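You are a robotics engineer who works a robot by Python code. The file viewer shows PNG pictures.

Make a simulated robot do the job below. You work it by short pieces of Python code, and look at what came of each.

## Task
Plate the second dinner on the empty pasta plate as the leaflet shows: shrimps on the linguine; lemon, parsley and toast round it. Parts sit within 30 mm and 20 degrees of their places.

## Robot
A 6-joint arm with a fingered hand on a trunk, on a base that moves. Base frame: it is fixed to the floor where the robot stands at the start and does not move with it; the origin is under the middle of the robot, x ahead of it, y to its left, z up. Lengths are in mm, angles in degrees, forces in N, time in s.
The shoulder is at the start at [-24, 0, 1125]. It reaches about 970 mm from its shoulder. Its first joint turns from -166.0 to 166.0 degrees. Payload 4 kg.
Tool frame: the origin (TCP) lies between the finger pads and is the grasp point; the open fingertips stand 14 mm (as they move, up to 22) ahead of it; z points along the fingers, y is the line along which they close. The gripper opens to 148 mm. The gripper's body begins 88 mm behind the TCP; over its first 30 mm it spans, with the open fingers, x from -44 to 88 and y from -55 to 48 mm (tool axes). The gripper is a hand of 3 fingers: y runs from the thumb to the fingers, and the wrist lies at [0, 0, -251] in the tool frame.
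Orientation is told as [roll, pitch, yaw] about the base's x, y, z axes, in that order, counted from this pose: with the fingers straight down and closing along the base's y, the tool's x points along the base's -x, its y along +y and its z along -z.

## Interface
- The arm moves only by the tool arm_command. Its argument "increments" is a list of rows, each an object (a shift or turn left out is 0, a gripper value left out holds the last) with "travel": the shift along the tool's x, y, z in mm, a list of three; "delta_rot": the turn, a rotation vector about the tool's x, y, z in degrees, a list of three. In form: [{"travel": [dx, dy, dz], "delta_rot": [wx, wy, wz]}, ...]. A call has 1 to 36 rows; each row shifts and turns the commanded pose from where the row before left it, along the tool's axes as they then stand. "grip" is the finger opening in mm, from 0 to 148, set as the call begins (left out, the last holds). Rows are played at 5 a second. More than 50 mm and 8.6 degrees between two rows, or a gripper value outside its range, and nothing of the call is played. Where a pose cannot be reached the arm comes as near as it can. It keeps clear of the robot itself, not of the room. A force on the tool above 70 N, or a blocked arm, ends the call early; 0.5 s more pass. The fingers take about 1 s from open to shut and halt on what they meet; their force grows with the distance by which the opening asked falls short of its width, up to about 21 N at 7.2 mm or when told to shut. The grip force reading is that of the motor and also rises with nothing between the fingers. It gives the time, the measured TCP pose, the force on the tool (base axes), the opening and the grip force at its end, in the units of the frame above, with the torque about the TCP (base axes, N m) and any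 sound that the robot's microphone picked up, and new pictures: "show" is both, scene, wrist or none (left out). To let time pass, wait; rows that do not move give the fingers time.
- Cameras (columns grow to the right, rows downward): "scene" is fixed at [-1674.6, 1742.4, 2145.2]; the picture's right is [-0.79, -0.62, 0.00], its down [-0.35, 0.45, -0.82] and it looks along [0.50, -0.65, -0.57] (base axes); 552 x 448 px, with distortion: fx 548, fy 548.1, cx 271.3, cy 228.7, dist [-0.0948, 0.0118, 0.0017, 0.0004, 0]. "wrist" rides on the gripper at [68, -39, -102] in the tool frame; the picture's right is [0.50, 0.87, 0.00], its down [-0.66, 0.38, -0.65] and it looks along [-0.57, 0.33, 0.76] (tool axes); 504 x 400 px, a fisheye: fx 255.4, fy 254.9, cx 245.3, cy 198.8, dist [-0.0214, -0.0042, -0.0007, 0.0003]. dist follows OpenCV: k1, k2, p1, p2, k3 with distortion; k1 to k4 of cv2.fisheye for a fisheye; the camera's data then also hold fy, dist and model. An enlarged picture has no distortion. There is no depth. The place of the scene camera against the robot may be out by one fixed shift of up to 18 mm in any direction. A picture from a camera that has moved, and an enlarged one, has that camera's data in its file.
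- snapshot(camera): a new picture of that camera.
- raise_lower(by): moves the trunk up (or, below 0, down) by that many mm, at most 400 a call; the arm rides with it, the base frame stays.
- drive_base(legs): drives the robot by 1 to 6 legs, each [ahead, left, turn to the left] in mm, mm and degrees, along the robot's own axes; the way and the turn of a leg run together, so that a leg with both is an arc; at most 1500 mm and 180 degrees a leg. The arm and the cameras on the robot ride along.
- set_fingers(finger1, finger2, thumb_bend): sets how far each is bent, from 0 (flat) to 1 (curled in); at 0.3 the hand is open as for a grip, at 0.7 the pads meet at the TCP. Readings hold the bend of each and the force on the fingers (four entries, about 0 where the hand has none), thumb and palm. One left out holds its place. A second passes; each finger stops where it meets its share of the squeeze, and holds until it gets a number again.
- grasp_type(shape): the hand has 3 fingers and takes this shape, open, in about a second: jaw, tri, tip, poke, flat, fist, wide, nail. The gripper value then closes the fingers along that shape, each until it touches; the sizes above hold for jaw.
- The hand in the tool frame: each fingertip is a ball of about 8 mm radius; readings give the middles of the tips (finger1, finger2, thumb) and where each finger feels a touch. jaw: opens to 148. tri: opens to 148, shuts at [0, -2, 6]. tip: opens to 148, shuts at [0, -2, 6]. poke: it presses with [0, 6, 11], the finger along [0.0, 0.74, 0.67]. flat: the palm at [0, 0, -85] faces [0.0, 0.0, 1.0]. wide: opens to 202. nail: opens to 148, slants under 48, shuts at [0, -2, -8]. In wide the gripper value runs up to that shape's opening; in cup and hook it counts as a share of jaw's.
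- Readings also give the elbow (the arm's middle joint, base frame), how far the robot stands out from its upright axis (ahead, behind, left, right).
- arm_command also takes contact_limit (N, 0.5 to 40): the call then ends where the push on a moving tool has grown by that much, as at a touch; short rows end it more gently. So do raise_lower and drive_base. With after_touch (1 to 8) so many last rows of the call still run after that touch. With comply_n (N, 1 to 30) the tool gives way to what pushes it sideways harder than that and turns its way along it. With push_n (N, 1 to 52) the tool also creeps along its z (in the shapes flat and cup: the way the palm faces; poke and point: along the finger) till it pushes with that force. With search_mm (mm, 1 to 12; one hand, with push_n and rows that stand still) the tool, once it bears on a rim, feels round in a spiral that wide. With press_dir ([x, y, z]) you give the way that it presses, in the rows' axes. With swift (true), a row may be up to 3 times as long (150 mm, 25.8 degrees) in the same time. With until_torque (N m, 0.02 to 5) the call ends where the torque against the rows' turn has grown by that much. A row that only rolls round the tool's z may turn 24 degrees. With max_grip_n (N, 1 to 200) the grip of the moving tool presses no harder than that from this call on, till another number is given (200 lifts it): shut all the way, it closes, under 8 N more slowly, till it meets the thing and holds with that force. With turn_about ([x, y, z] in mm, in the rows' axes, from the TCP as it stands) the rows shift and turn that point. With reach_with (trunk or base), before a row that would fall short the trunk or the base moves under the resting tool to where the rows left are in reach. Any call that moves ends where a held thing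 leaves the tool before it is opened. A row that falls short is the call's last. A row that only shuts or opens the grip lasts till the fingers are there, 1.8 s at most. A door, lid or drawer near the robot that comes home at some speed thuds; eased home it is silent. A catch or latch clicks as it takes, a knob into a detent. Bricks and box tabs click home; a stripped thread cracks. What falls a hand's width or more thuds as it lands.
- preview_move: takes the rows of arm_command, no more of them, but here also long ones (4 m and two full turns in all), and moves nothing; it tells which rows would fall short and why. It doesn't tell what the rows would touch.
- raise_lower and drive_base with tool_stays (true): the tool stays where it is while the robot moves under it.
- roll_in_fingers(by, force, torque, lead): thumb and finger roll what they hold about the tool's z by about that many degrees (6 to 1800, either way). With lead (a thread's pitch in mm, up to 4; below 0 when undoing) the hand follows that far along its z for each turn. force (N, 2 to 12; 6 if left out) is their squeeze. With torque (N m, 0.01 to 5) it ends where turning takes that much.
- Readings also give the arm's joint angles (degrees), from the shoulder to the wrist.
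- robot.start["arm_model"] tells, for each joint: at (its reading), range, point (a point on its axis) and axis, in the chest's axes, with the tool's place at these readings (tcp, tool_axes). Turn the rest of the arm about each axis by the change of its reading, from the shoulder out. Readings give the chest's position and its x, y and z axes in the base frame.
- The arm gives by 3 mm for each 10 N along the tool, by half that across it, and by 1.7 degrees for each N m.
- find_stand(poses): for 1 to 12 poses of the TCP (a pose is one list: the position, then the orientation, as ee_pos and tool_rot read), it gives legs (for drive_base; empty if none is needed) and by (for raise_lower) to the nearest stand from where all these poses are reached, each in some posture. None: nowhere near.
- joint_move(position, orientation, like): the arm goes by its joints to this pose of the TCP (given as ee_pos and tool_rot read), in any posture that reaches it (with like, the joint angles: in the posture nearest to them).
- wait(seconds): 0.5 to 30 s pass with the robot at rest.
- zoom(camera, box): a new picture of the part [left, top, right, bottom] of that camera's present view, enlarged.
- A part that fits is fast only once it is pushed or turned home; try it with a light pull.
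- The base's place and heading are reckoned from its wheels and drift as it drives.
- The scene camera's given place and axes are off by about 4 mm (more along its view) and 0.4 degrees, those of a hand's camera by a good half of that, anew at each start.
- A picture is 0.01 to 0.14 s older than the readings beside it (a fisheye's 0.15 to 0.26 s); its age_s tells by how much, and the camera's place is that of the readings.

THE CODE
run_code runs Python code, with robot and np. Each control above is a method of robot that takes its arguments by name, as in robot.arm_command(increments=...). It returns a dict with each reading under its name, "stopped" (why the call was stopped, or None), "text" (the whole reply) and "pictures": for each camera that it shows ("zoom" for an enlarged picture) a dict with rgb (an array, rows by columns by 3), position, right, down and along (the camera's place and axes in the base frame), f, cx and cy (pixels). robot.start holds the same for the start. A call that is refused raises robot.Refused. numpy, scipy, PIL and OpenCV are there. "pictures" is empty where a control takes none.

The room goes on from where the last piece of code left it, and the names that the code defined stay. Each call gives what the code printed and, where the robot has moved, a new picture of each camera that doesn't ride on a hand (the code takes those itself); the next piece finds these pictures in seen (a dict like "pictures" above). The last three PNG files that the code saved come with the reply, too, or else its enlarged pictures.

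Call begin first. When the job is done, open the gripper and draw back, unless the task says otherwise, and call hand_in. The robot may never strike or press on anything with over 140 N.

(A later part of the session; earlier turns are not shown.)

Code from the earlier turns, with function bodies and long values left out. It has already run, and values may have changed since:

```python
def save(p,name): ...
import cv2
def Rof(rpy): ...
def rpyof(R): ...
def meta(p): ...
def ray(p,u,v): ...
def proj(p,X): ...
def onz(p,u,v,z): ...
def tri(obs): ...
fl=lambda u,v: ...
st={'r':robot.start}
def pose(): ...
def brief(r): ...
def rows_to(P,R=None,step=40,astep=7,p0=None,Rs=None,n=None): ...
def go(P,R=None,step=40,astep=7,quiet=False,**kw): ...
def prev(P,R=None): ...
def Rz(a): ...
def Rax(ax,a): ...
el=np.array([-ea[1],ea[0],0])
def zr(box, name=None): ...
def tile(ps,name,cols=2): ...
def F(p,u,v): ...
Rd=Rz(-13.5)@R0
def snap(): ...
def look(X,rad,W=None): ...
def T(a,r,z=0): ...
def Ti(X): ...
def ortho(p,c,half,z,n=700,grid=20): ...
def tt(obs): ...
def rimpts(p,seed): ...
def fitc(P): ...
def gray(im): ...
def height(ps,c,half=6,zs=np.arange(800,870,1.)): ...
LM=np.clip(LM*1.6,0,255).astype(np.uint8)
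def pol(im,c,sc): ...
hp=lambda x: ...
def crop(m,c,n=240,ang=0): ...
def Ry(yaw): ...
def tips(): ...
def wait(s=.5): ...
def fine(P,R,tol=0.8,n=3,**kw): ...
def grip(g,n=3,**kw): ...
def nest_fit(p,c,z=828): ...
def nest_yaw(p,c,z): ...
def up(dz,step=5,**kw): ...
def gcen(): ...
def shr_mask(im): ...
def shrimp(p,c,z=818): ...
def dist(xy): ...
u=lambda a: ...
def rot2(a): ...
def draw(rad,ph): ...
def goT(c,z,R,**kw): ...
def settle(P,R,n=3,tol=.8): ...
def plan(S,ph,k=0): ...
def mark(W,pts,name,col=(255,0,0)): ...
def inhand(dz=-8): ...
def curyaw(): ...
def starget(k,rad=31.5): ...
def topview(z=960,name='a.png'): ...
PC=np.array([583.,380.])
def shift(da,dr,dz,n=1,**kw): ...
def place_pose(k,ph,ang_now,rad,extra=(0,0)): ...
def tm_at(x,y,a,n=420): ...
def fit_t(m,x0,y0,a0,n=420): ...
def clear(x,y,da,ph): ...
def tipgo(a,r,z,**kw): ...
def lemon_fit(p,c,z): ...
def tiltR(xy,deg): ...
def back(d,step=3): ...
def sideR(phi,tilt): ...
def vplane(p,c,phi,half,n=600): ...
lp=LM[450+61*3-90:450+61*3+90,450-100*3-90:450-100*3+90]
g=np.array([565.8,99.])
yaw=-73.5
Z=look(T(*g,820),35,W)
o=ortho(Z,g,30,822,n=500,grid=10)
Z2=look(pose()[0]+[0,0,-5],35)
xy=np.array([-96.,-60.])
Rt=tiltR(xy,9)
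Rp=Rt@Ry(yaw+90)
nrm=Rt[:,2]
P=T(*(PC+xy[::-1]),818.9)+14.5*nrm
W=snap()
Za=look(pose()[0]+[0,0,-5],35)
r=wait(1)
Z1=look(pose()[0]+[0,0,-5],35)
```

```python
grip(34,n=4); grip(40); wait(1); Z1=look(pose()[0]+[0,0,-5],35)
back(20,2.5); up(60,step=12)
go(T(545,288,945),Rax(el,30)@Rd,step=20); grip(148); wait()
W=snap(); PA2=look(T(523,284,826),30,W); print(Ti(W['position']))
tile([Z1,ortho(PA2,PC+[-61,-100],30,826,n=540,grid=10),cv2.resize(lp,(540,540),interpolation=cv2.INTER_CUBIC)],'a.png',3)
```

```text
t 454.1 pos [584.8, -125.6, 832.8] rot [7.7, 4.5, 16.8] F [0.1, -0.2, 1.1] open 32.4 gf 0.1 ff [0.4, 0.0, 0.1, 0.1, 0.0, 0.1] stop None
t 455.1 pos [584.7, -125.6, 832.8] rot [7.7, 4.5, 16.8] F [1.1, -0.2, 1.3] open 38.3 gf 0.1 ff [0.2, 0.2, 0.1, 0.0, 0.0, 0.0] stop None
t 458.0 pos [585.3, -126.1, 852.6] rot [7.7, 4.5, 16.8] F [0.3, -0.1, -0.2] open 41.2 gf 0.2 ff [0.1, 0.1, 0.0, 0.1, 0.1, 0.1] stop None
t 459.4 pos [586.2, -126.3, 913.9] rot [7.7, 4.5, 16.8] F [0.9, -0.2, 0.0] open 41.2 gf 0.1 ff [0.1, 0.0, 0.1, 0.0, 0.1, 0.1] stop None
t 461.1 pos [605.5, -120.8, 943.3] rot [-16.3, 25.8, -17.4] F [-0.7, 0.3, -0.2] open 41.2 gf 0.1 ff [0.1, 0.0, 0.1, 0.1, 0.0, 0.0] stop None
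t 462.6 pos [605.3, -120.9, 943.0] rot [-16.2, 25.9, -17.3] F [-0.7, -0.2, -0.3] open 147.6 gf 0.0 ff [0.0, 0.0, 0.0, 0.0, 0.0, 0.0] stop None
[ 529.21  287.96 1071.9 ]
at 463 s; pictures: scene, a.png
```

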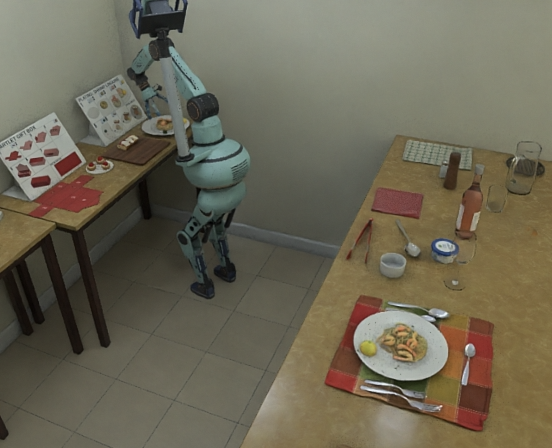

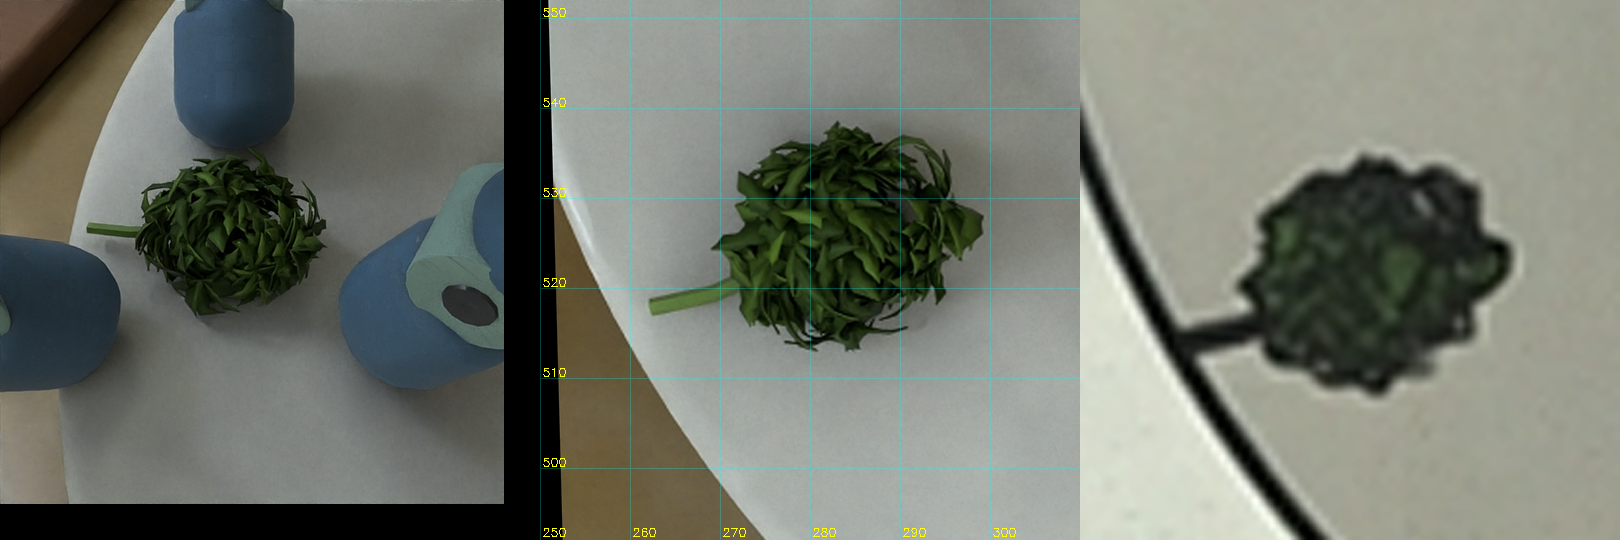

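```python
goT((670,92),985,Rax(el,30)@Rd); wait()
W16=snap(); TZ=look(T(655,92,830),90,W16); print(Ti(W16['position']))
goT((640,40),960,Ry(-60)); Rs=sideR(0,15); r=prev(T(652,-40,915),Rs)
if 'every row' in r['text']:
    go(T(652,-40,915),Rs,step=15,astep=5); wait()
W17=snap(); TE=look(T(652,30,830),55,W17); print(Ti(W17['position']))
tile([ortho(TZ,(655,92),85,833,n=680,grid=10),vplane(TE,T(652,30,830),0,50,600)],'a.png'); save(np.rot90(W17['rgb'],2),'b.png')
```

```text
t 464.8 pos [667.8, 101.9, 985.8] rot [-16.4, 25.8, -17.3] F [-0.6, -0.8, 0.0] open 147.6 gf 0.1 ff [0.1, 0.0, 0.0, 0.0, 0.1, 0.0] stop None
[ 651.45   89.72 1114.1 ]
t 467.2 pos [625.0, 144.8, 961.0] rot [0.2, 0.0, -59.8] F [0.1, 0.1, -0.2] open 147.6 gf 0.0 ff [0.0, 0.0, 0.0, 0.0, 0.1, 0.1] stop None
every row is in reach
fingertips at the last pose, as now bent (base frame): [[672.0, 278.0, 897.0], [637.0, 144.0, 929.0], [536.0, 238.0, 897.0]]
t 469.5 pos [613.8, 221.5, 914.6] rot [7.7, -13.1, -104.5] F [-0.1, -0.3, 0.6] open 147.6 gf 0.0 ff [0.1, 0.1, 0.0, 0.0, 0.0, 0.0] stop None
[ 653.58 -143.17  992.  ]
at 470 s; pictures: scene, a.png, b.png
```

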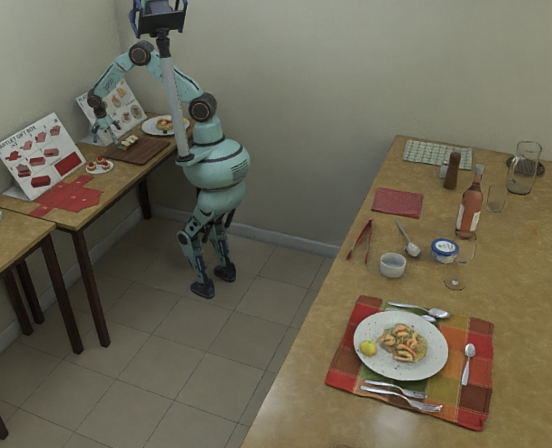

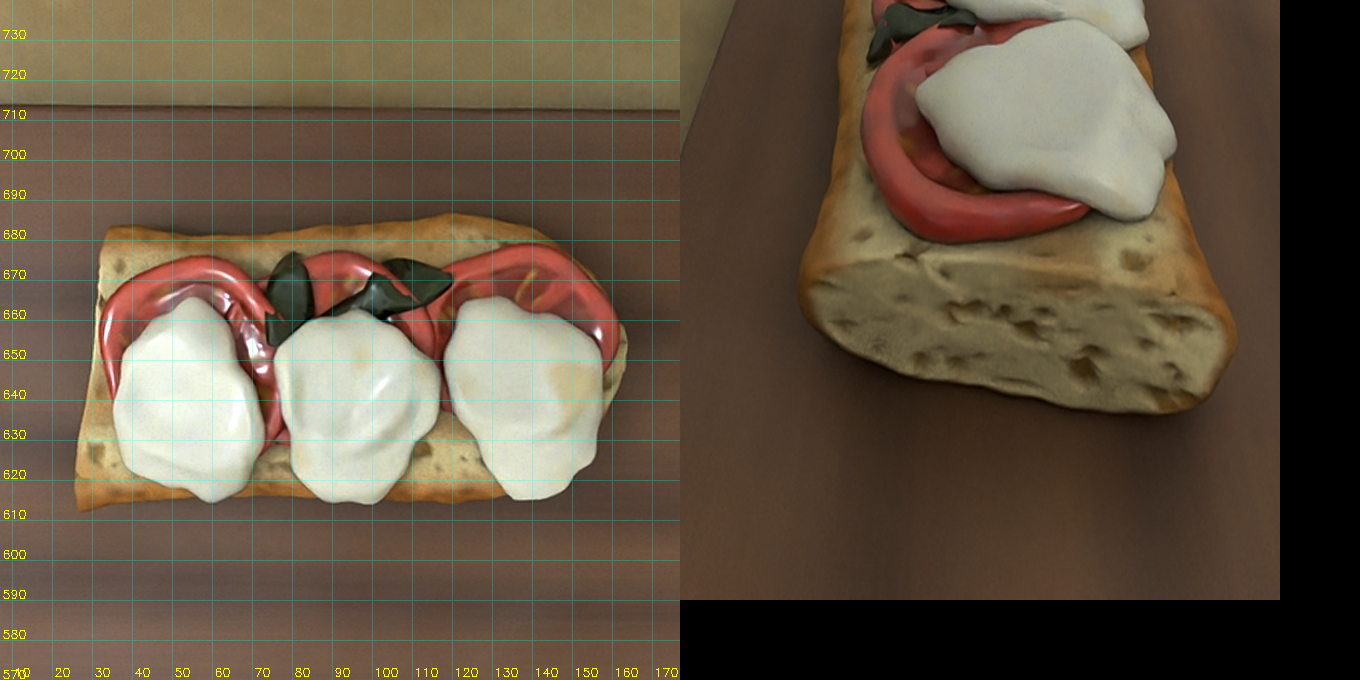

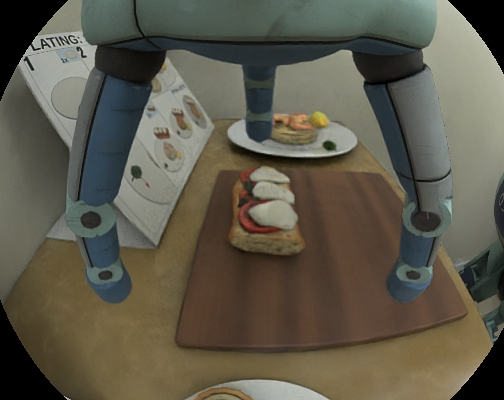

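```python
g=np.array([663.5,93.]); yaw=-72.5
goT((650,20),940,Ry(-85),step=20); grip(124)
goT(g,920,Ry(yaw),step=20); goT(g,885,Ry(yaw),step=8); wait(); settle(T(*g,885),Ry(yaw))
W=snap(); Z=look(T(650,93,830),90,W); o=ortho(Z,(655,92),85,833,n=680,grid=10)
for t in tips(): cv2.circle(o,(int(340+4*(t[1]-92)),int(340-4*(t[0]-655))),34,(255,0,0),1)
tile([W,o],'a.png'); print(tips())
```

```text
t 471.3 pos [630.6, 166.9, 939.0] rot [0.1, 0.3, -84.9] F [0.0, 0.7, 0.8] open 147.6 gf 0.1 ff [0.1, 0.1, 0.0, 0.0, 0.1, 0.1] stop None
t 473.2 pos [630.8, 166.5, 939.2] rot [0.1, 0.2, -85.0] F [-0.9, -0.4, 0.4] open 122.3 gf 0.1 ff [0.0, 0.1, 0.1, 0.0, 0.0, 0.0] stop None
t 474.4 pos [660.4, 96.8, 920.4] rot [-0.5, 0.1, -72.7] F [0.4, -0.5, 0.3] open 123.1 gf 0.1 ff [0.0, 0.0, 0.1, 0.0, 0.1, 0.0] stop None
t 475.9 pos [664.0, 101.2, 886.3] rot [0.1, -0.2, -72.7] F [-0.5, -0.1, 0.3] open 123.1 gf 0.0 ff [0.1, 0.0, 0.0, 0.1, 0.1, 0.0] stop None
settled [662.83  93.19 885.7 ] [0.0, 0.1, -72.2] None
[[696.53  31.2  879.21]
 [699.91 153.75 879.79]
 [593.04  94.56 879.2 ]]
at 478 s; pictures: scene, a.png
```

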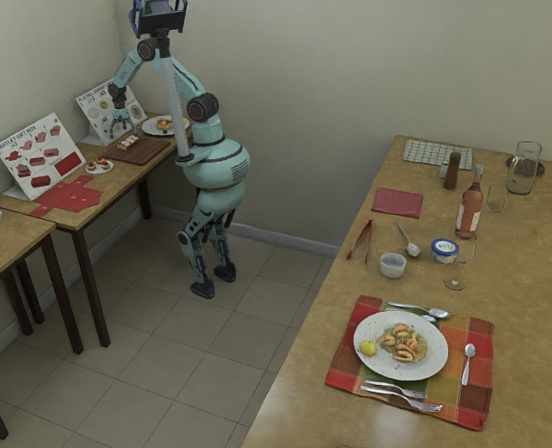

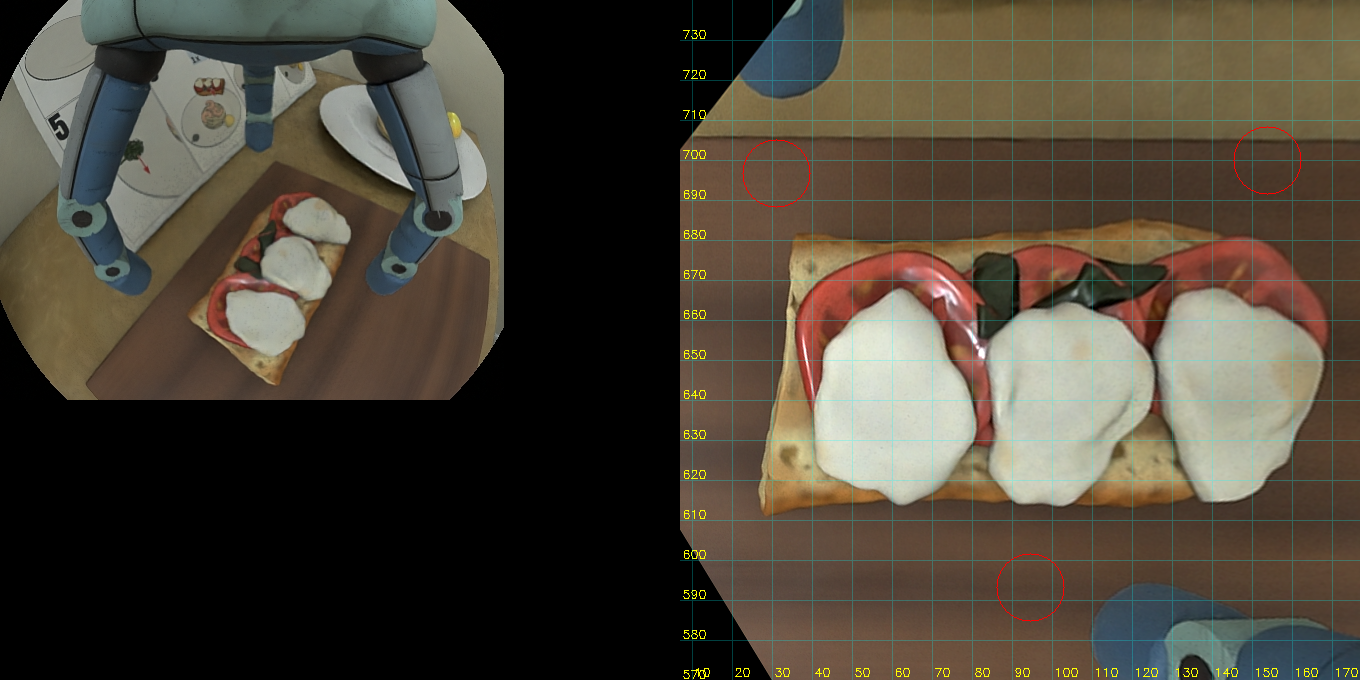

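```python
go(T(662.3,94,845),Ry(yaw),step=5,contact_limit=2.5); wait(); go(T(662.3,94,831.5),Ry(yaw),step=2,contact_limit=2); wait(); print(tips())
Wa=snap()
grip(106,max_grip_n=6); r=grip(75,n=8,max_grip_n=6); print(r['fingertips'],r.get('touch'))
zg=pose()[0][2]; Wb=snap()
up(8,step=1.5); r=wait(2); brief(r); print(r['mean force'],r['torque'],r['fingertips'],r.get('touch'))
Wc=snap(); tile([Wa,Wb,Wc],'a.png',3)
r=robot.zoom(camera='scene',box=[100,115,160,170]); save(r['pictures']['zoom'],'b.png')
```

```text
t 480.3 pos [661.7, 97.3, 844.5] rot [-0.1, 0.1, -72.8] F [0.2, 0.1, -0.8] open 123.1 gf 0.0 ff [0.0, 0.0, 0.0, 0.0, 0.1, 0.0] stop None
t 482.6 pos [660.2, 99.7, 831.2] rot [0.1, -0.4, -72.1] F [-0.1, -0.1, 0.5] open 123.1 gf 0.0 ff [0.0, 0.1, 0.1, 0.0, 0.0, 0.1] stop None
[[695.08  30.18 824.55]
 [698.46 152.73 825.78]
 [591.59  93.54 824.68]]
t 484.6 pos [660.3, 99.5, 831.4] rot [0.1, -0.2, -72.2] F [-0.2, 1.2, -1.2] open 105.7 gf 0.1 ff [0.0, 0.0, 0.0, 0.0, 0.0, 0.0] stop None
t 486.8 pos [660.4, 99.5, 831.1] rot [0.1, -0.2, -72.2] F [-0.2, -0.4, 0.1] open 91.5 gf 6.1 ff [3.4, 4.9, 0.0, 0.1, 8.3, 0.0] stop None
[[43.5, 25.9, 6.1], [-45.6, 25.9, 6.2], [0.1, -56.8, 6.4]] [[43.9, 19.2, 2.5], [-45.0, 19.8, 4.2], [0.1, -51.8, 2.8]]
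t 488.2 pos [662.3, 97.8, 838.6] rot [0.2, -0.2, -72.2] F [0.0, -0.2, -0.4] open 91.0 gf 6.0 ff [3.4, 5.1, 0.0, 0.1, 8.5, 0.0] stop None
t 490.2 pos [662.1, 97.8, 838.3] rot [0.1, -0.2, -72.2] F [0.7, 0.5, -1.8] open 91.0 gf 6.2 ff [3.4, 5.0, 0.0, 0.0, 8.6, 0.0] stop None
[-0.09, 0.05, -1.21] [0.01, 0.0, 0.02] [[43.4, 25.5, 6.3], [-45.2, 26.2, 5.7], [0.4, -58.0, 6.3]] [[44.6, 18.5, 2.9], [-45.4, 20.7, 4.5], [0.6, -52.7, 2.2]]
at 490 s; pictures: scene, a.png, b.png
```

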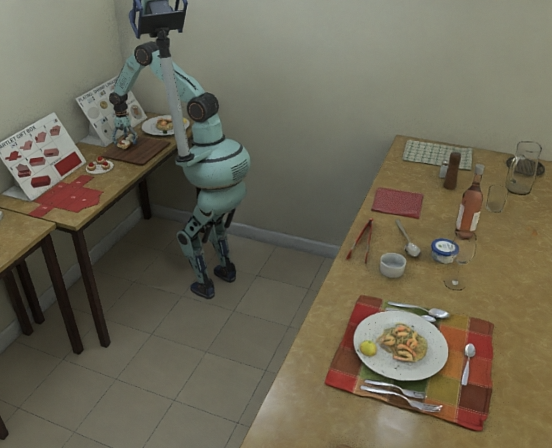

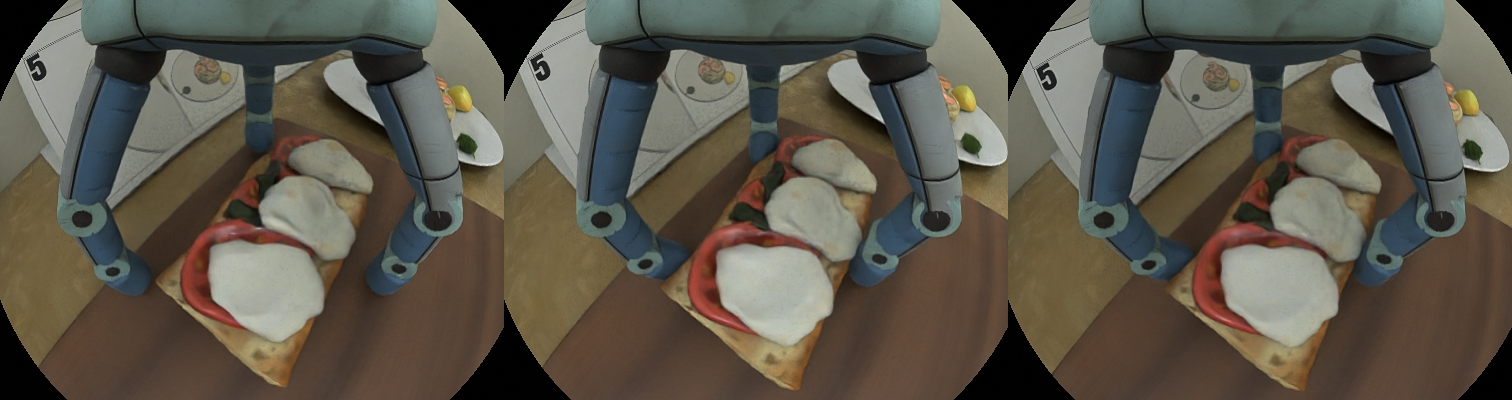

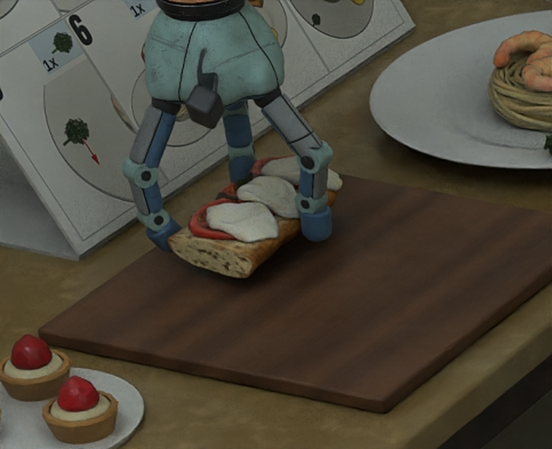

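```python
up(62,step=8); print(st['r']['fingertips'],st['r']['touch'])
xy=95*u(70.5)+1*u(-19.5); Rt=tiltR(95*u(70.5),8.5); Rp=Rt@Ry(-272.7)
bt=np.array([0,-16.5,18.6])
P=T(*(PC+xy[::-1]),818.5)-Rp@bt; print(Ti(P))
for t in st['r']['fingertips']:
    q=Ti(P+Rp@np.array(t)); print(q,np.hypot(*(q[:2]-PC)))
p0,Ra=pose()
way=[(T(630,170,905),Ry(-150)),(T(640,300,905),Ry(-235)),(P+[0,0,65],Rp),(P,Rp)]
rows=[]
for Pw,Rw in way:
    rows+=rows_to(Pw,Rw,100,20,p0=p0,Rs=Ra); p0,Ra=Pw,Rw
print(robot.preview_move(increments=rows)['text']); print(st['r']['text'])
```

```text
t 492.3 pos [661.0, 97.5, 899.5] rot [0.1, -0.2, -72.2] F [-0.1, 0.6, -1.6] open 90.8 gf 6.1 ff [3.6, 5.0, 0.0, 0.0, 8.5, 0.0] stop None
[[43.4, 25.5, 6.3], [-45.2, 26.2, 5.7], [0.4, -58.0, 6.3]] [[44.1, 18.6, 3.3], [-43.9, 20.4, 3.9], [-0.2, -53.0, 2.9]]
[654.21 406.37 834.46]
[617.   439.37 824.49] 68.41954527106198
[645.4  355.45 824.91] 67.06076496916819
[709.13 425.92 836.8 ] 134.2328217218639
every row is in reach
fingertips at the last pose, as now bent (base frame): [[717.0, -245.0, 824.0], [720.0, -156.0, 824.0], [801.0, -205.0, 836.0]]
time: 492.3
ee_pos: [661.0, 97.5, 899.5]
tool_rot: [0.1, -0.2, -72.2]
contact_force: [-0.1, 0.6, -1.6]
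torque: [0.01, -0.01, 0.03]
opening: 90.8
grasp_force: 6.1
shape: jaw
bend: [0.47, 0.46, 0.44]
finger forces: [3.6, 5.0, 0.0, 0.0, 8.5, 0.0]
fingertips: [[43.4, 25.5, 6.3], [-45.2, 26.2, 5.7], [0.4, -58.0, 6.3]]
touch: [[44.1, 18.6, 3.3], [-43.9, 20.4, 3.9], [-0.2, -53.0, 2.9]]
joint angles: [-11.1, 33.6, 0.0, 97.1, -2.7, 41.7, -4.8]
elbow: [408.6, 43.5, 1383.1]
joints allow a turn about the tool's z of: [170.0, -160.0]
trunk travel left (down, up): [-275.0, 42.0]
robot x, y, heading: [162.3, -1.0, -0.3]
stands out: [565.0, 278.0, 355.0, 260.0]
chest position: [107.9, -2.6, 1129.3]
chest axes: [[0.9912, -0.0003, -0.1324], [0.0003, 1.0, 0.0], [0.1324, 0.0, 0.9912]]
at 492 s; pictures: scene
```

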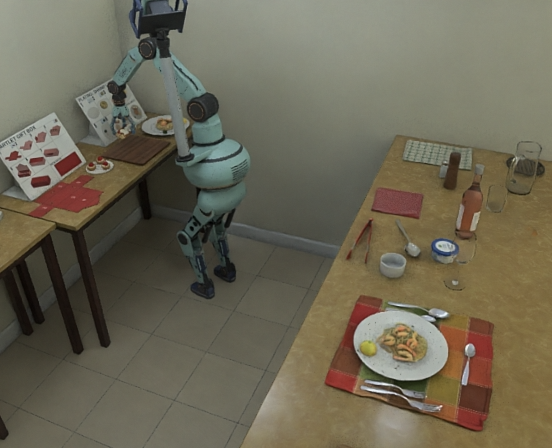

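```python
xy=97.5*u(70.5)+0.5*u(-19.5); P=T(*(PC+xy[::-1]),819)-Rp@bt
go(*way[0],step=12,astep=4.5); go(*way[1],step=12,astep=4.5); go(P+[0,0,65],Rp,step=10,astep=3); wait()
go(P+[0,0,38],Rp,step=5,contact_limit=2.5); wait(); settle(P+[0,0,38],Rp); print(st['r']['joint angles'],tips(),st['r']['touch'])
W=snap(); Z=look(T(610,400,840),85,W); o=ortho(W,(620,390),110,835,n=660,grid=10)
for t in tips(): cv2.circle(o,(int(330+3*(t[1]-390)),int(330-3*(t[0]-620))),30,(255,0,0),1)
tile([W,Z,o],'a.png',3)
r=robot.zoom(camera='scene',box=[125,85,195,145]); save(r['pictures']['zoom'],'b.png')
```

```text
t 496.3 pos [652.4, 16.7, 904.2] rot [0.0, 0.1, -149.9] F [0.4, -0.4, -0.6] open 90.7 gf 6.2 ff [3.5, 5.0, 0.0, 0.0, 8.4, 0.0] stop None
t 500.5 pos [697.1, -106.9, 904.2] rot [-0.3, -0.2, 125.0] F [-0.1, -0.2, -1.0] open 90.7 gf 5.9 ff [3.4, 4.9, 0.0, 0.0, 8.4, 0.1] stop None
t 503.6 pos [746.4, -202.7, 898.9] rot [-8.6, 0.3, 87.2] F [0.8, 0.8, -0.8] open 90.6 gf 6.1 ff [3.6, 4.9, 0.1, 0.0, 8.2, 0.0] stop None
t 505.6 pos [746.1, -203.7, 872.6] rot [-8.2, 0.0, 87.2] F [-0.1, -0.3, -1.4] open 90.6 gf 5.7 ff [3.5, 4.9, 0.1, 0.1, 8.4, 0.0] stop None
settled [657.36 407.06 872.8 ] [-8.2, 0.0, 87.2] None
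[19.3, 45.9, 0.0, 77.9, 7.3, 41.4, 158.6] [[620.63 439.87 862.8 ]
 [650.05 356.72 862.94]
 [712.25 426.71 874.84]] [[43.8, 19.5, 3.6], [-45.6, 20.4, 2.9], [0.2, -52.7, 3.3]]
at 506 s; pictures: scene, a.png, b.png
```

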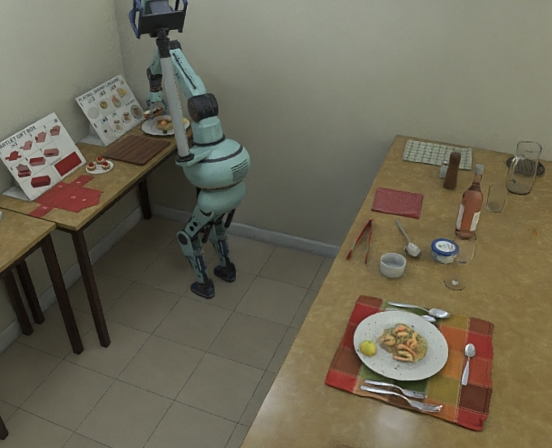

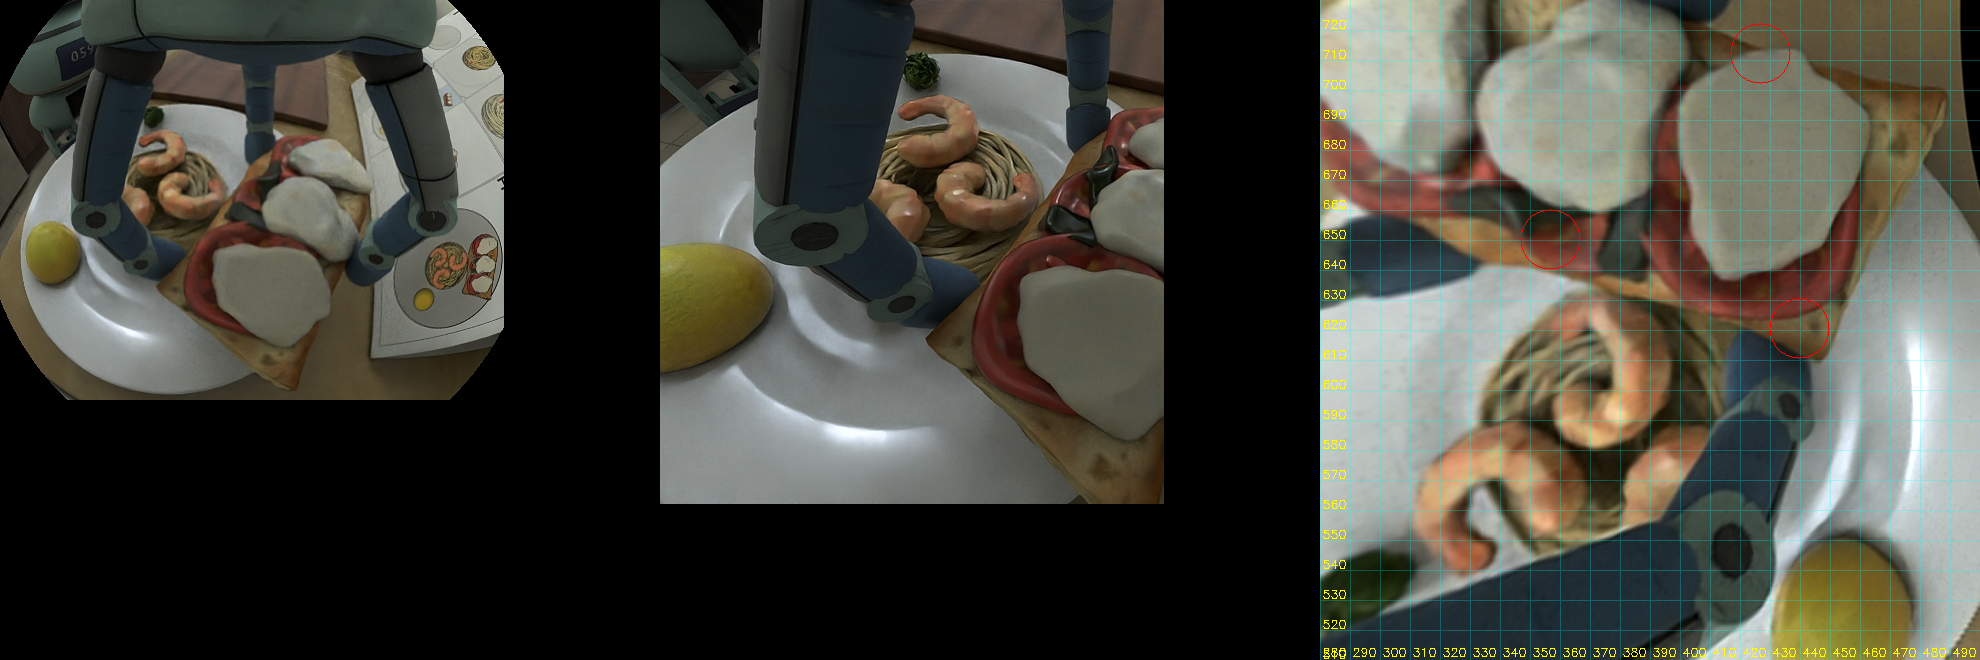

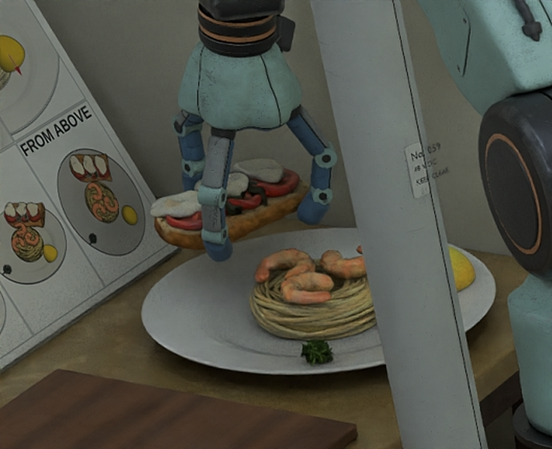

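```python
up(-16,step=3,contact_limit=2); wait(); Wa=snap(); print(tips())
up(-14,step=2,contact_limit=2); wait(); Wb=snap(); print(tips())
r=up(-14,step=1,contact_limit=2); r=wait(1); print(r['mean force'],r['torque'],Ti(pose()[0]),tips(),r['finger forces'],r.get('touch'))
Wc=snap(); tile([Wa,Wb,Wc],'a.png',3)
r=robot.zoom(camera='scene',box=[130,95,190,145]); save(r['pictures']['zoom'],'b.png')
```

```text
t 507.7 pos [746.5, -201.7, 858.8] rot [-8.2, 0.0, 87.2] F [0.2, 0.7, -1.4] open 90.6 gf 5.7 ff [3.4, 4.8, 0.0, 0.0, 8.3, 0.0] stop None
[[621.65 438.19 848.9 ]
 [651.07 355.04 849.04]
 [713.27 425.03 860.94]]
t 510.0 pos [745.0, -201.4, 844.9] rot [-8.2, -0.1, 87.2] F [-0.7, -0.7, -1.6] open 90.6 gf 6.4 ff [3.5, 4.8, 0.0, 0.0, 8.4, 0.0] stop None
[[620.4  437.5  835.1 ]
 [649.81 354.35 835.24]
 [712.02 424.35 847.14]]
t 513.9 pos [745.7, -201.6, 832.4] rot [-8.3, -0.1, 87.1] F [0.2, 0.2, 0.7] open 90.6 gf 5.3 ff [3.4, 4.8, 0.1, 0.0, 8.1, 0.0] stop stopped in row 14: the force on the tool changed by as much as was asked; the commanded pose now lies on the row's line, as far along as the tool got
[-0.21, -0.02, 0.18] [-0.02, -0.02, 0.0] [657.73 405.09 832.4 ] [[620.98 437.82 822.28]
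 [650.54 354.72 822.58]
 [712.59 424.83 834.54]] [3.4, 4.8, 0.0, 0.0, 8.1, 0.0] [[44.3, 19.2, 3.1], [-45.4, 19.7, 3.2], [0.4, -52.5, 3.3]]
at 515 s; pictures: scene, a.png, b.png
```

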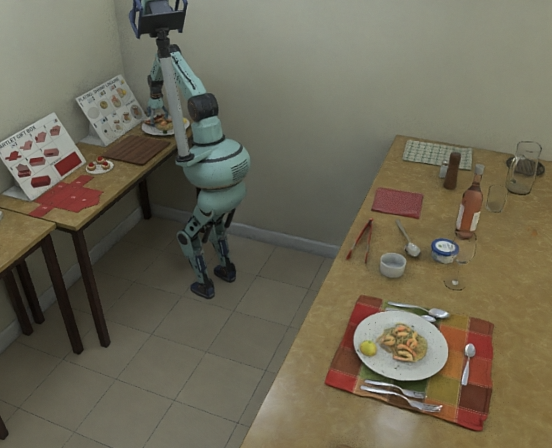

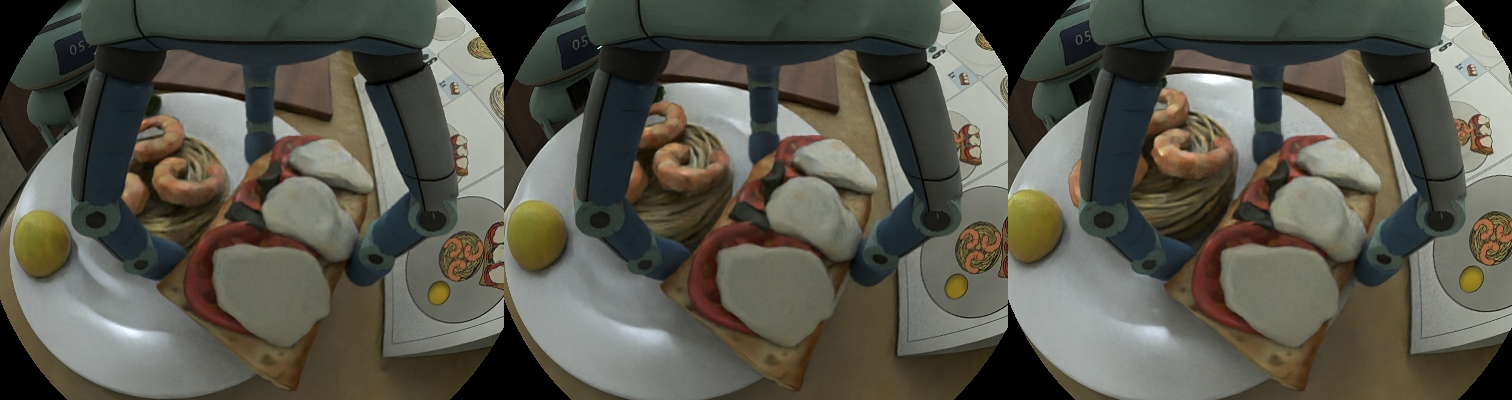

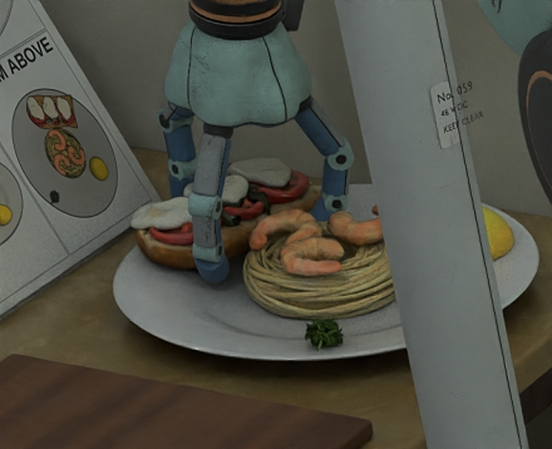

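```python
grip(98,n=4); Wa=snap(); grip(108,n=4); Wb=snap(); grip(118,n=4); wait(1); Wc=snap(); print(tips(),st['r']['finger forces'])
tile([Wa,Wb,Wc],'a.png',3)
r=robot.zoom(camera='scene',box=[130,95,190,145]); save(r['pictures']['zoom'],'b.png')
```

```text
t 516.7 pos [745.8, -201.6, 832.2] rot [-8.2, 0.0, 87.1] F [0.7, 0.1, -0.6] open 94.9 gf 0.1 ff [0.4, 0.3, 0.1, 0.0, 0.7, 0.0] stop None
t 518.2 pos [745.7, -201.6, 832.4] rot [-8.2, 0.0, 87.1] F [1.0, 0.0, 0.7] open 107.1 gf 0.1 ff [0.1, 0.0, 0.0, 0.1, 0.1, 0.1] stop None
t 519.6 pos [745.7, -201.6, 832.4] rot [-8.2, 0.0, 87.1] F [0.9, 0.4, -0.5] open 116.9 gf 0.1 ff [0.1, 0.0, 0.0, 0.0, 0.1, 0.1] stop None
[[607.77 448.99 821.95]
 [647.32 339.93 822.21]
 [721.14 427.1  836.41]] [0.0, 0.0, 0.0, 0.0, 0.0, 0.0]
at 521 s; pictures: scene, a.png, b.png
```

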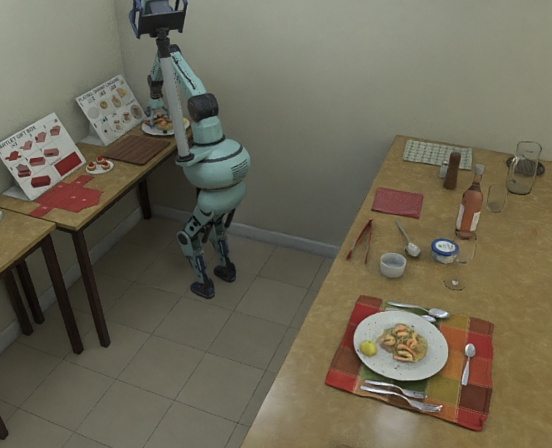

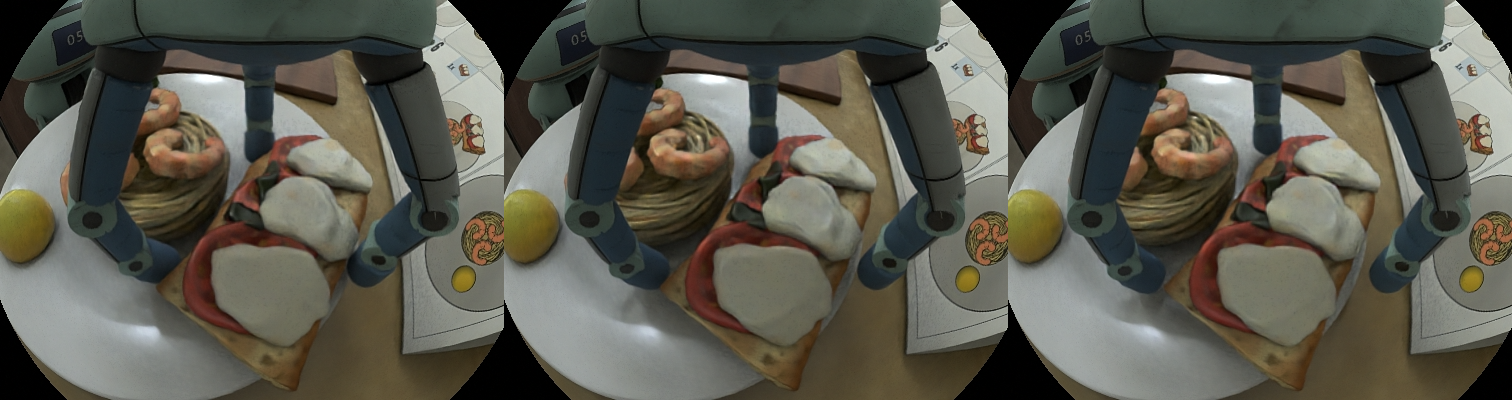

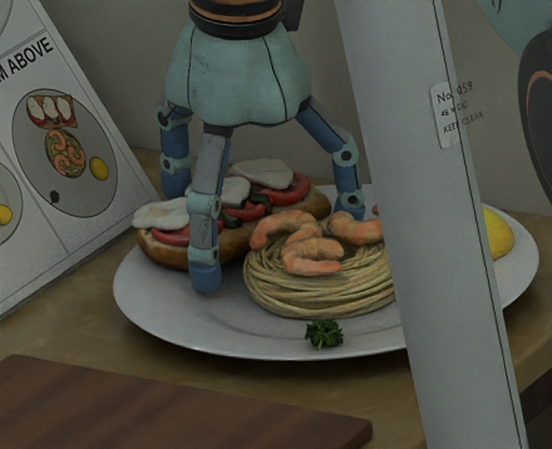

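```python
grip(124); st['r']=robot.arm_command(increments=[{'travel':[0,0,-2.5]}]*18,contact_limit=2.5); brief(st['r'])
if not st['r']['stopped']:
    up(70,step=12)
    go(T(610,370,960),Ry(-200),step=20); go(T(600,370,970),Ry(-100),step=20)
    go(T(PC[0]+25,PC[1],1040),Rax(el,30)@Rd); grip(148); wait(1)
    WF=snap(); PF=look(T(*PC,825),165,WF); NF=look(T(*PC,840),70,WF); print(Ti(WF['position']))
    cc=rimpts(PF,(250,150)); qf=fitc(np.array([Ti(onz(PF,*q,822))[:2] for q in cc[::5]])); print(qf)
    OF=ortho(PF,qf[0][:2],150,832,n=900,grid=0)
    save(np.hstack([OF,LM]),'a.png'); save(cv2.addWeighted(OF,.55,LM,.45,0),'b.png')
```

```text
t 521.6 pos [745.7, -201.6, 832.4] rot [-8.2, 0.0, 87.1] F [0.6, 0.3, -0.7] open 121.8 gf 0.1 ff [0.0, 0.1, 0.0, 0.1, 0.0, 0.0] stop None
t 525.7 pos [738.8, -202.0, 877.6] rot [-8.2, 0.0, 87.1] F [-0.3, 0.7, 0.6] open 121.8 gf 0.1 ff [0.0, 0.0, 0.0, 0.1, 0.0, 0.0] stop None
t 527.4 pos [739.7, -203.6, 948.2] rot [-8.2, 0.0, 87.1] F [-0.4, -0.2, -0.3] open 121.8 gf 0.1 ff [0.0, 0.0, 0.0, 0.0, 0.0, 0.1] stop None
t 530.0 pos [689.8, -181.2, 958.3] rot [0.0, 0.4, 160.3] F [-0.2, 0.3, 0.8] open 121.8 gf 0.0 ff [0.0, 0.0, 0.0, 0.1, 0.1, 0.0] stop None
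t 533.4 pos [680.7, -184.7, 971.8] rot [-0.2, 0.1, -100.2] F [0.5, -0.4, 0.3] open 121.8 gf 0.0 ff [0.1, 0.1, 0.0, 0.0, 0.0, 0.0] stop None
t 536.5 pos [691.5, -191.0, 1037.9] rot [-16.0, 25.6, -16.9] F [0.2, -0.3, -0.3] open 121.8 gf 0.1 ff [0.0, 0.0, 0.0, 0.0, 0.0, 0.0] stop None
t 537.6 pos [691.6, -190.9, 1037.9] rot [-16.1, 25.5, -17.0] F [-0.2, -0.3, -0.3] open 147.9 gf 0.1 ff [0.0, 0.0, 0.0, 0.0, 0.1, 0.0] stop None
[ 592.34  377.27 1167.1 ]
(array([582.45, 380.5 , 138.74]), np.float64(17.693597272321597))
at 539 s; pictures: scene, a.png, b.png
```

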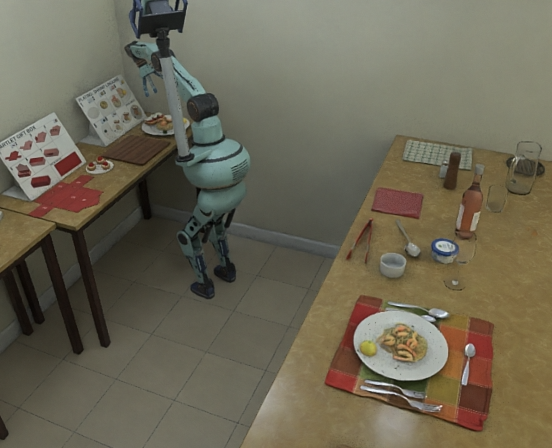

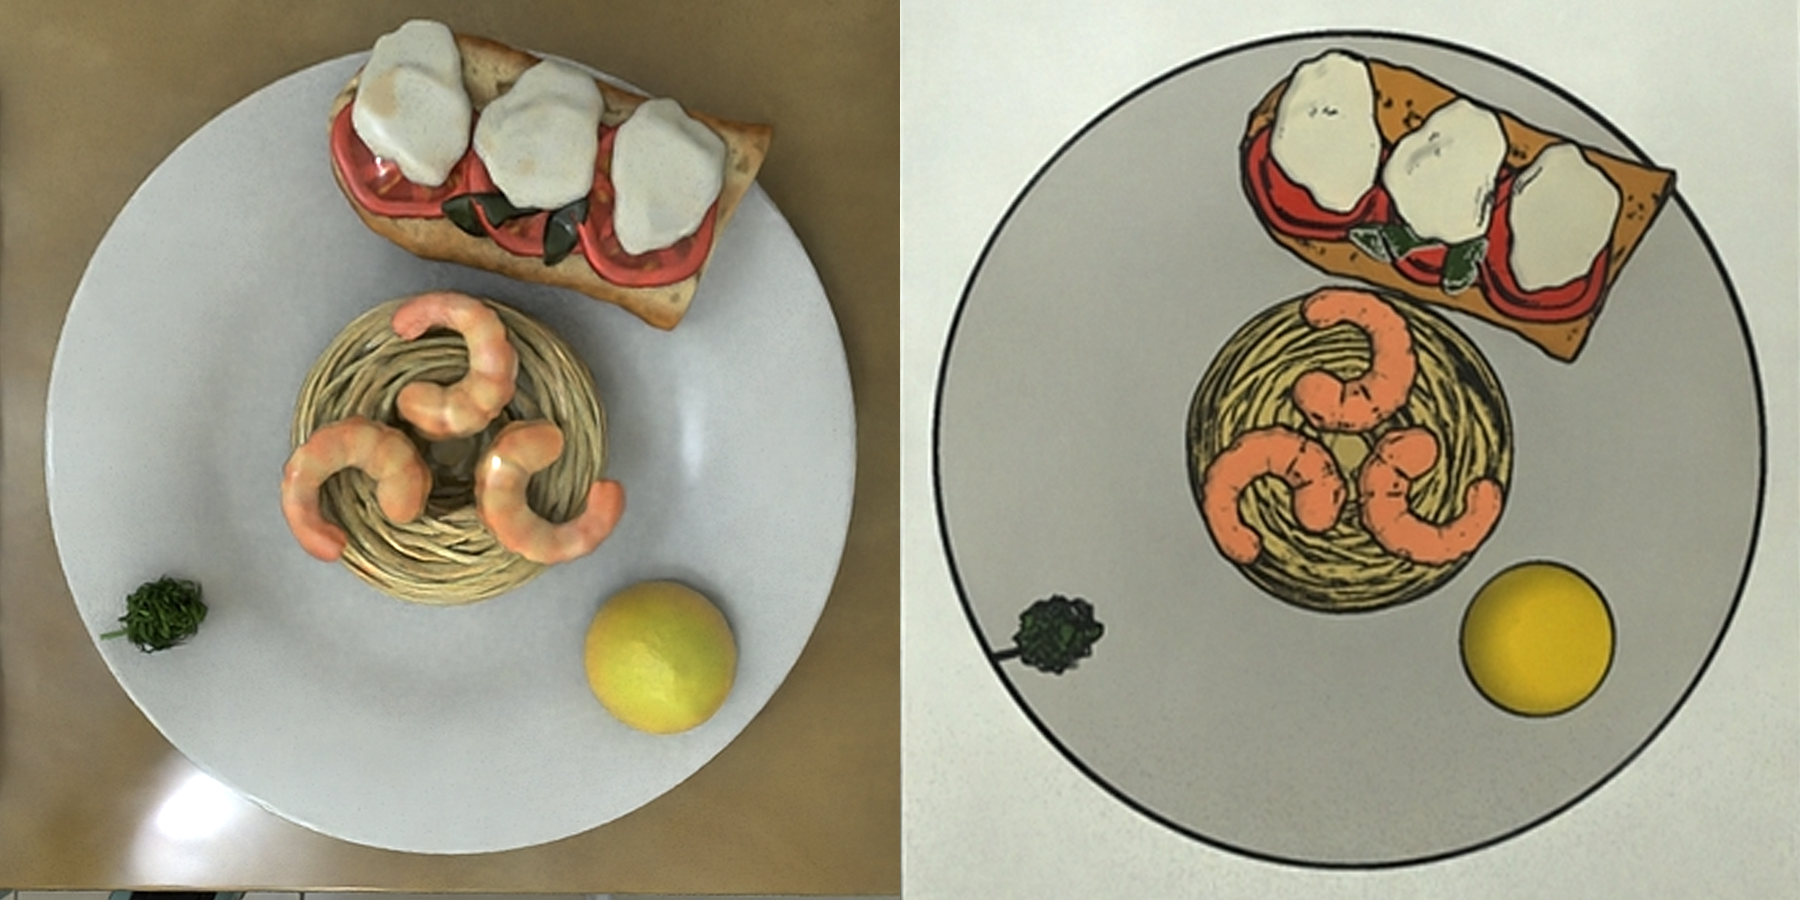

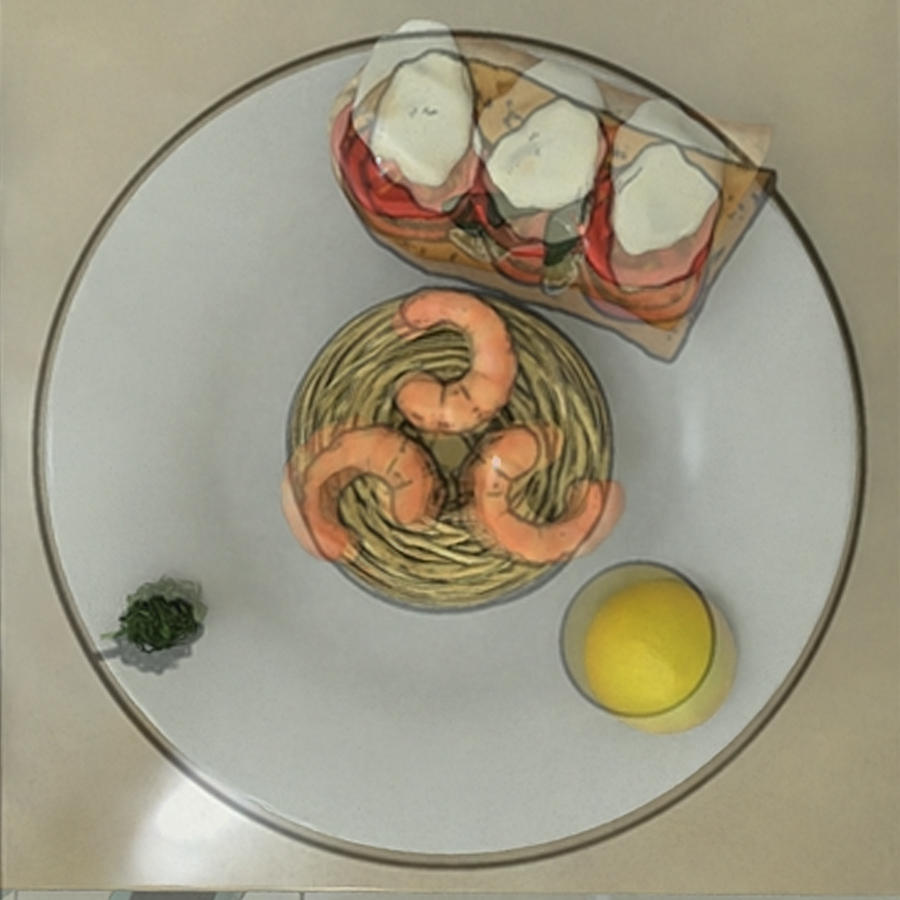

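```python
wait(10)
W2_=snap(); PF2=look(T(*PC,825),165,W2_); NF2=look(T(*PC,840),70,W2_)
c0=qf[0][:2]
a_=gray(ortho(PF,c0,150,832,n=900,grid=0)); b_=gray(ortho(PF2,c0,150,832,n=900,grid=0))
for n,(x,y) in dict(toast=(550,170),lemon=(660,655),parsley=(160,615),shr=(450,450)).items():
    h=120 if n in('toast','shr') else 90
    print(n,'drift mm',np.array(cv2.phaseCorrelate(a_[y-h:y+h,x-h:x+h].copy(),b_[y-h:y+h,x-h:x+h].copy())[0])/3)
o=ortho(NF2,c0,70,842,n=420,grid=0); f=o.astype(float)
m=((f[...,0]-f[...,1]>33)&(f[...,0]>140)).astype(np.uint8); m=cv2.morphologyEx(m,cv2.MORPH_CLOSE,np.ones((7,7),np.uint8))
for t in [(3.5,29.4,0),(-27,-12,120),(24.2,-17.8,240)]:
    q=fit_t(m,*t); print('shrimp off',round(np.hypot(q[0]-t[0],q[1]-t[1]),1),'mm',q[2]-t[2],'deg')
print('lemon',lemon_fit(PF2,(508,455),817)[0]-c0,'leaflet',(-63,62.5))
go(T(560,300,980),Ry(-80),step=25); Rs=sideR(-19,28); r=prev(T(690,200,905),Rs)
if 'every row' in r['text']: go(T(690,200,925),Rs,step=15,astep=5); wait()
W=snap(); Z=look(T(625,400,830),125,W); save(np.rot90(Z['rgb'],2),'a.png')
r=robot.zoom(camera='scene',box=[135,103,195,143]); save(r['pictures']['zoom'],'b.png')
```

```text
toast drift mm [0. 0.]
lemon drift mm [ 0.01 -0.  ]
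parsley drift mm [ 0.01 -0.01]
shr drift mm [ 0.   -0.01]
shrimp off 3.0 mm 8 deg
shrimp off 6.0 mm 2 deg
shrimp off 4.7 mm -8 deg
lemon [-74.76  73.05] leaflet (-63, 62.5)
t 551.4 pos [621.8, -127.9, 979.7] rot [-0.1, 0.3, -80.0] F [0.6, -0.5, -0.6] open 147.9 gf 0.0 ff [0.0, 0.0, 0.0, 0.0, 0.0, 0.0] stop None
every row is in reach
fingertips at the last pose, as now bent (base frame): [[790.0, 34.0, 881.0], [714.0, -71.0, 939.0], [648.0, 40.0, 881.0]]
t 554.3 pos [716.1, 4.6, 924.9] rot [15.1, -24.4, -125.9] F [0.6, 0.1, 0.0] open 147.9 gf 0.0 ff [0.0, 0.1, 0.0, 0.0, 0.0, 0.0] stop None
at 555 s; pictures: scene, a.png, b.png
```

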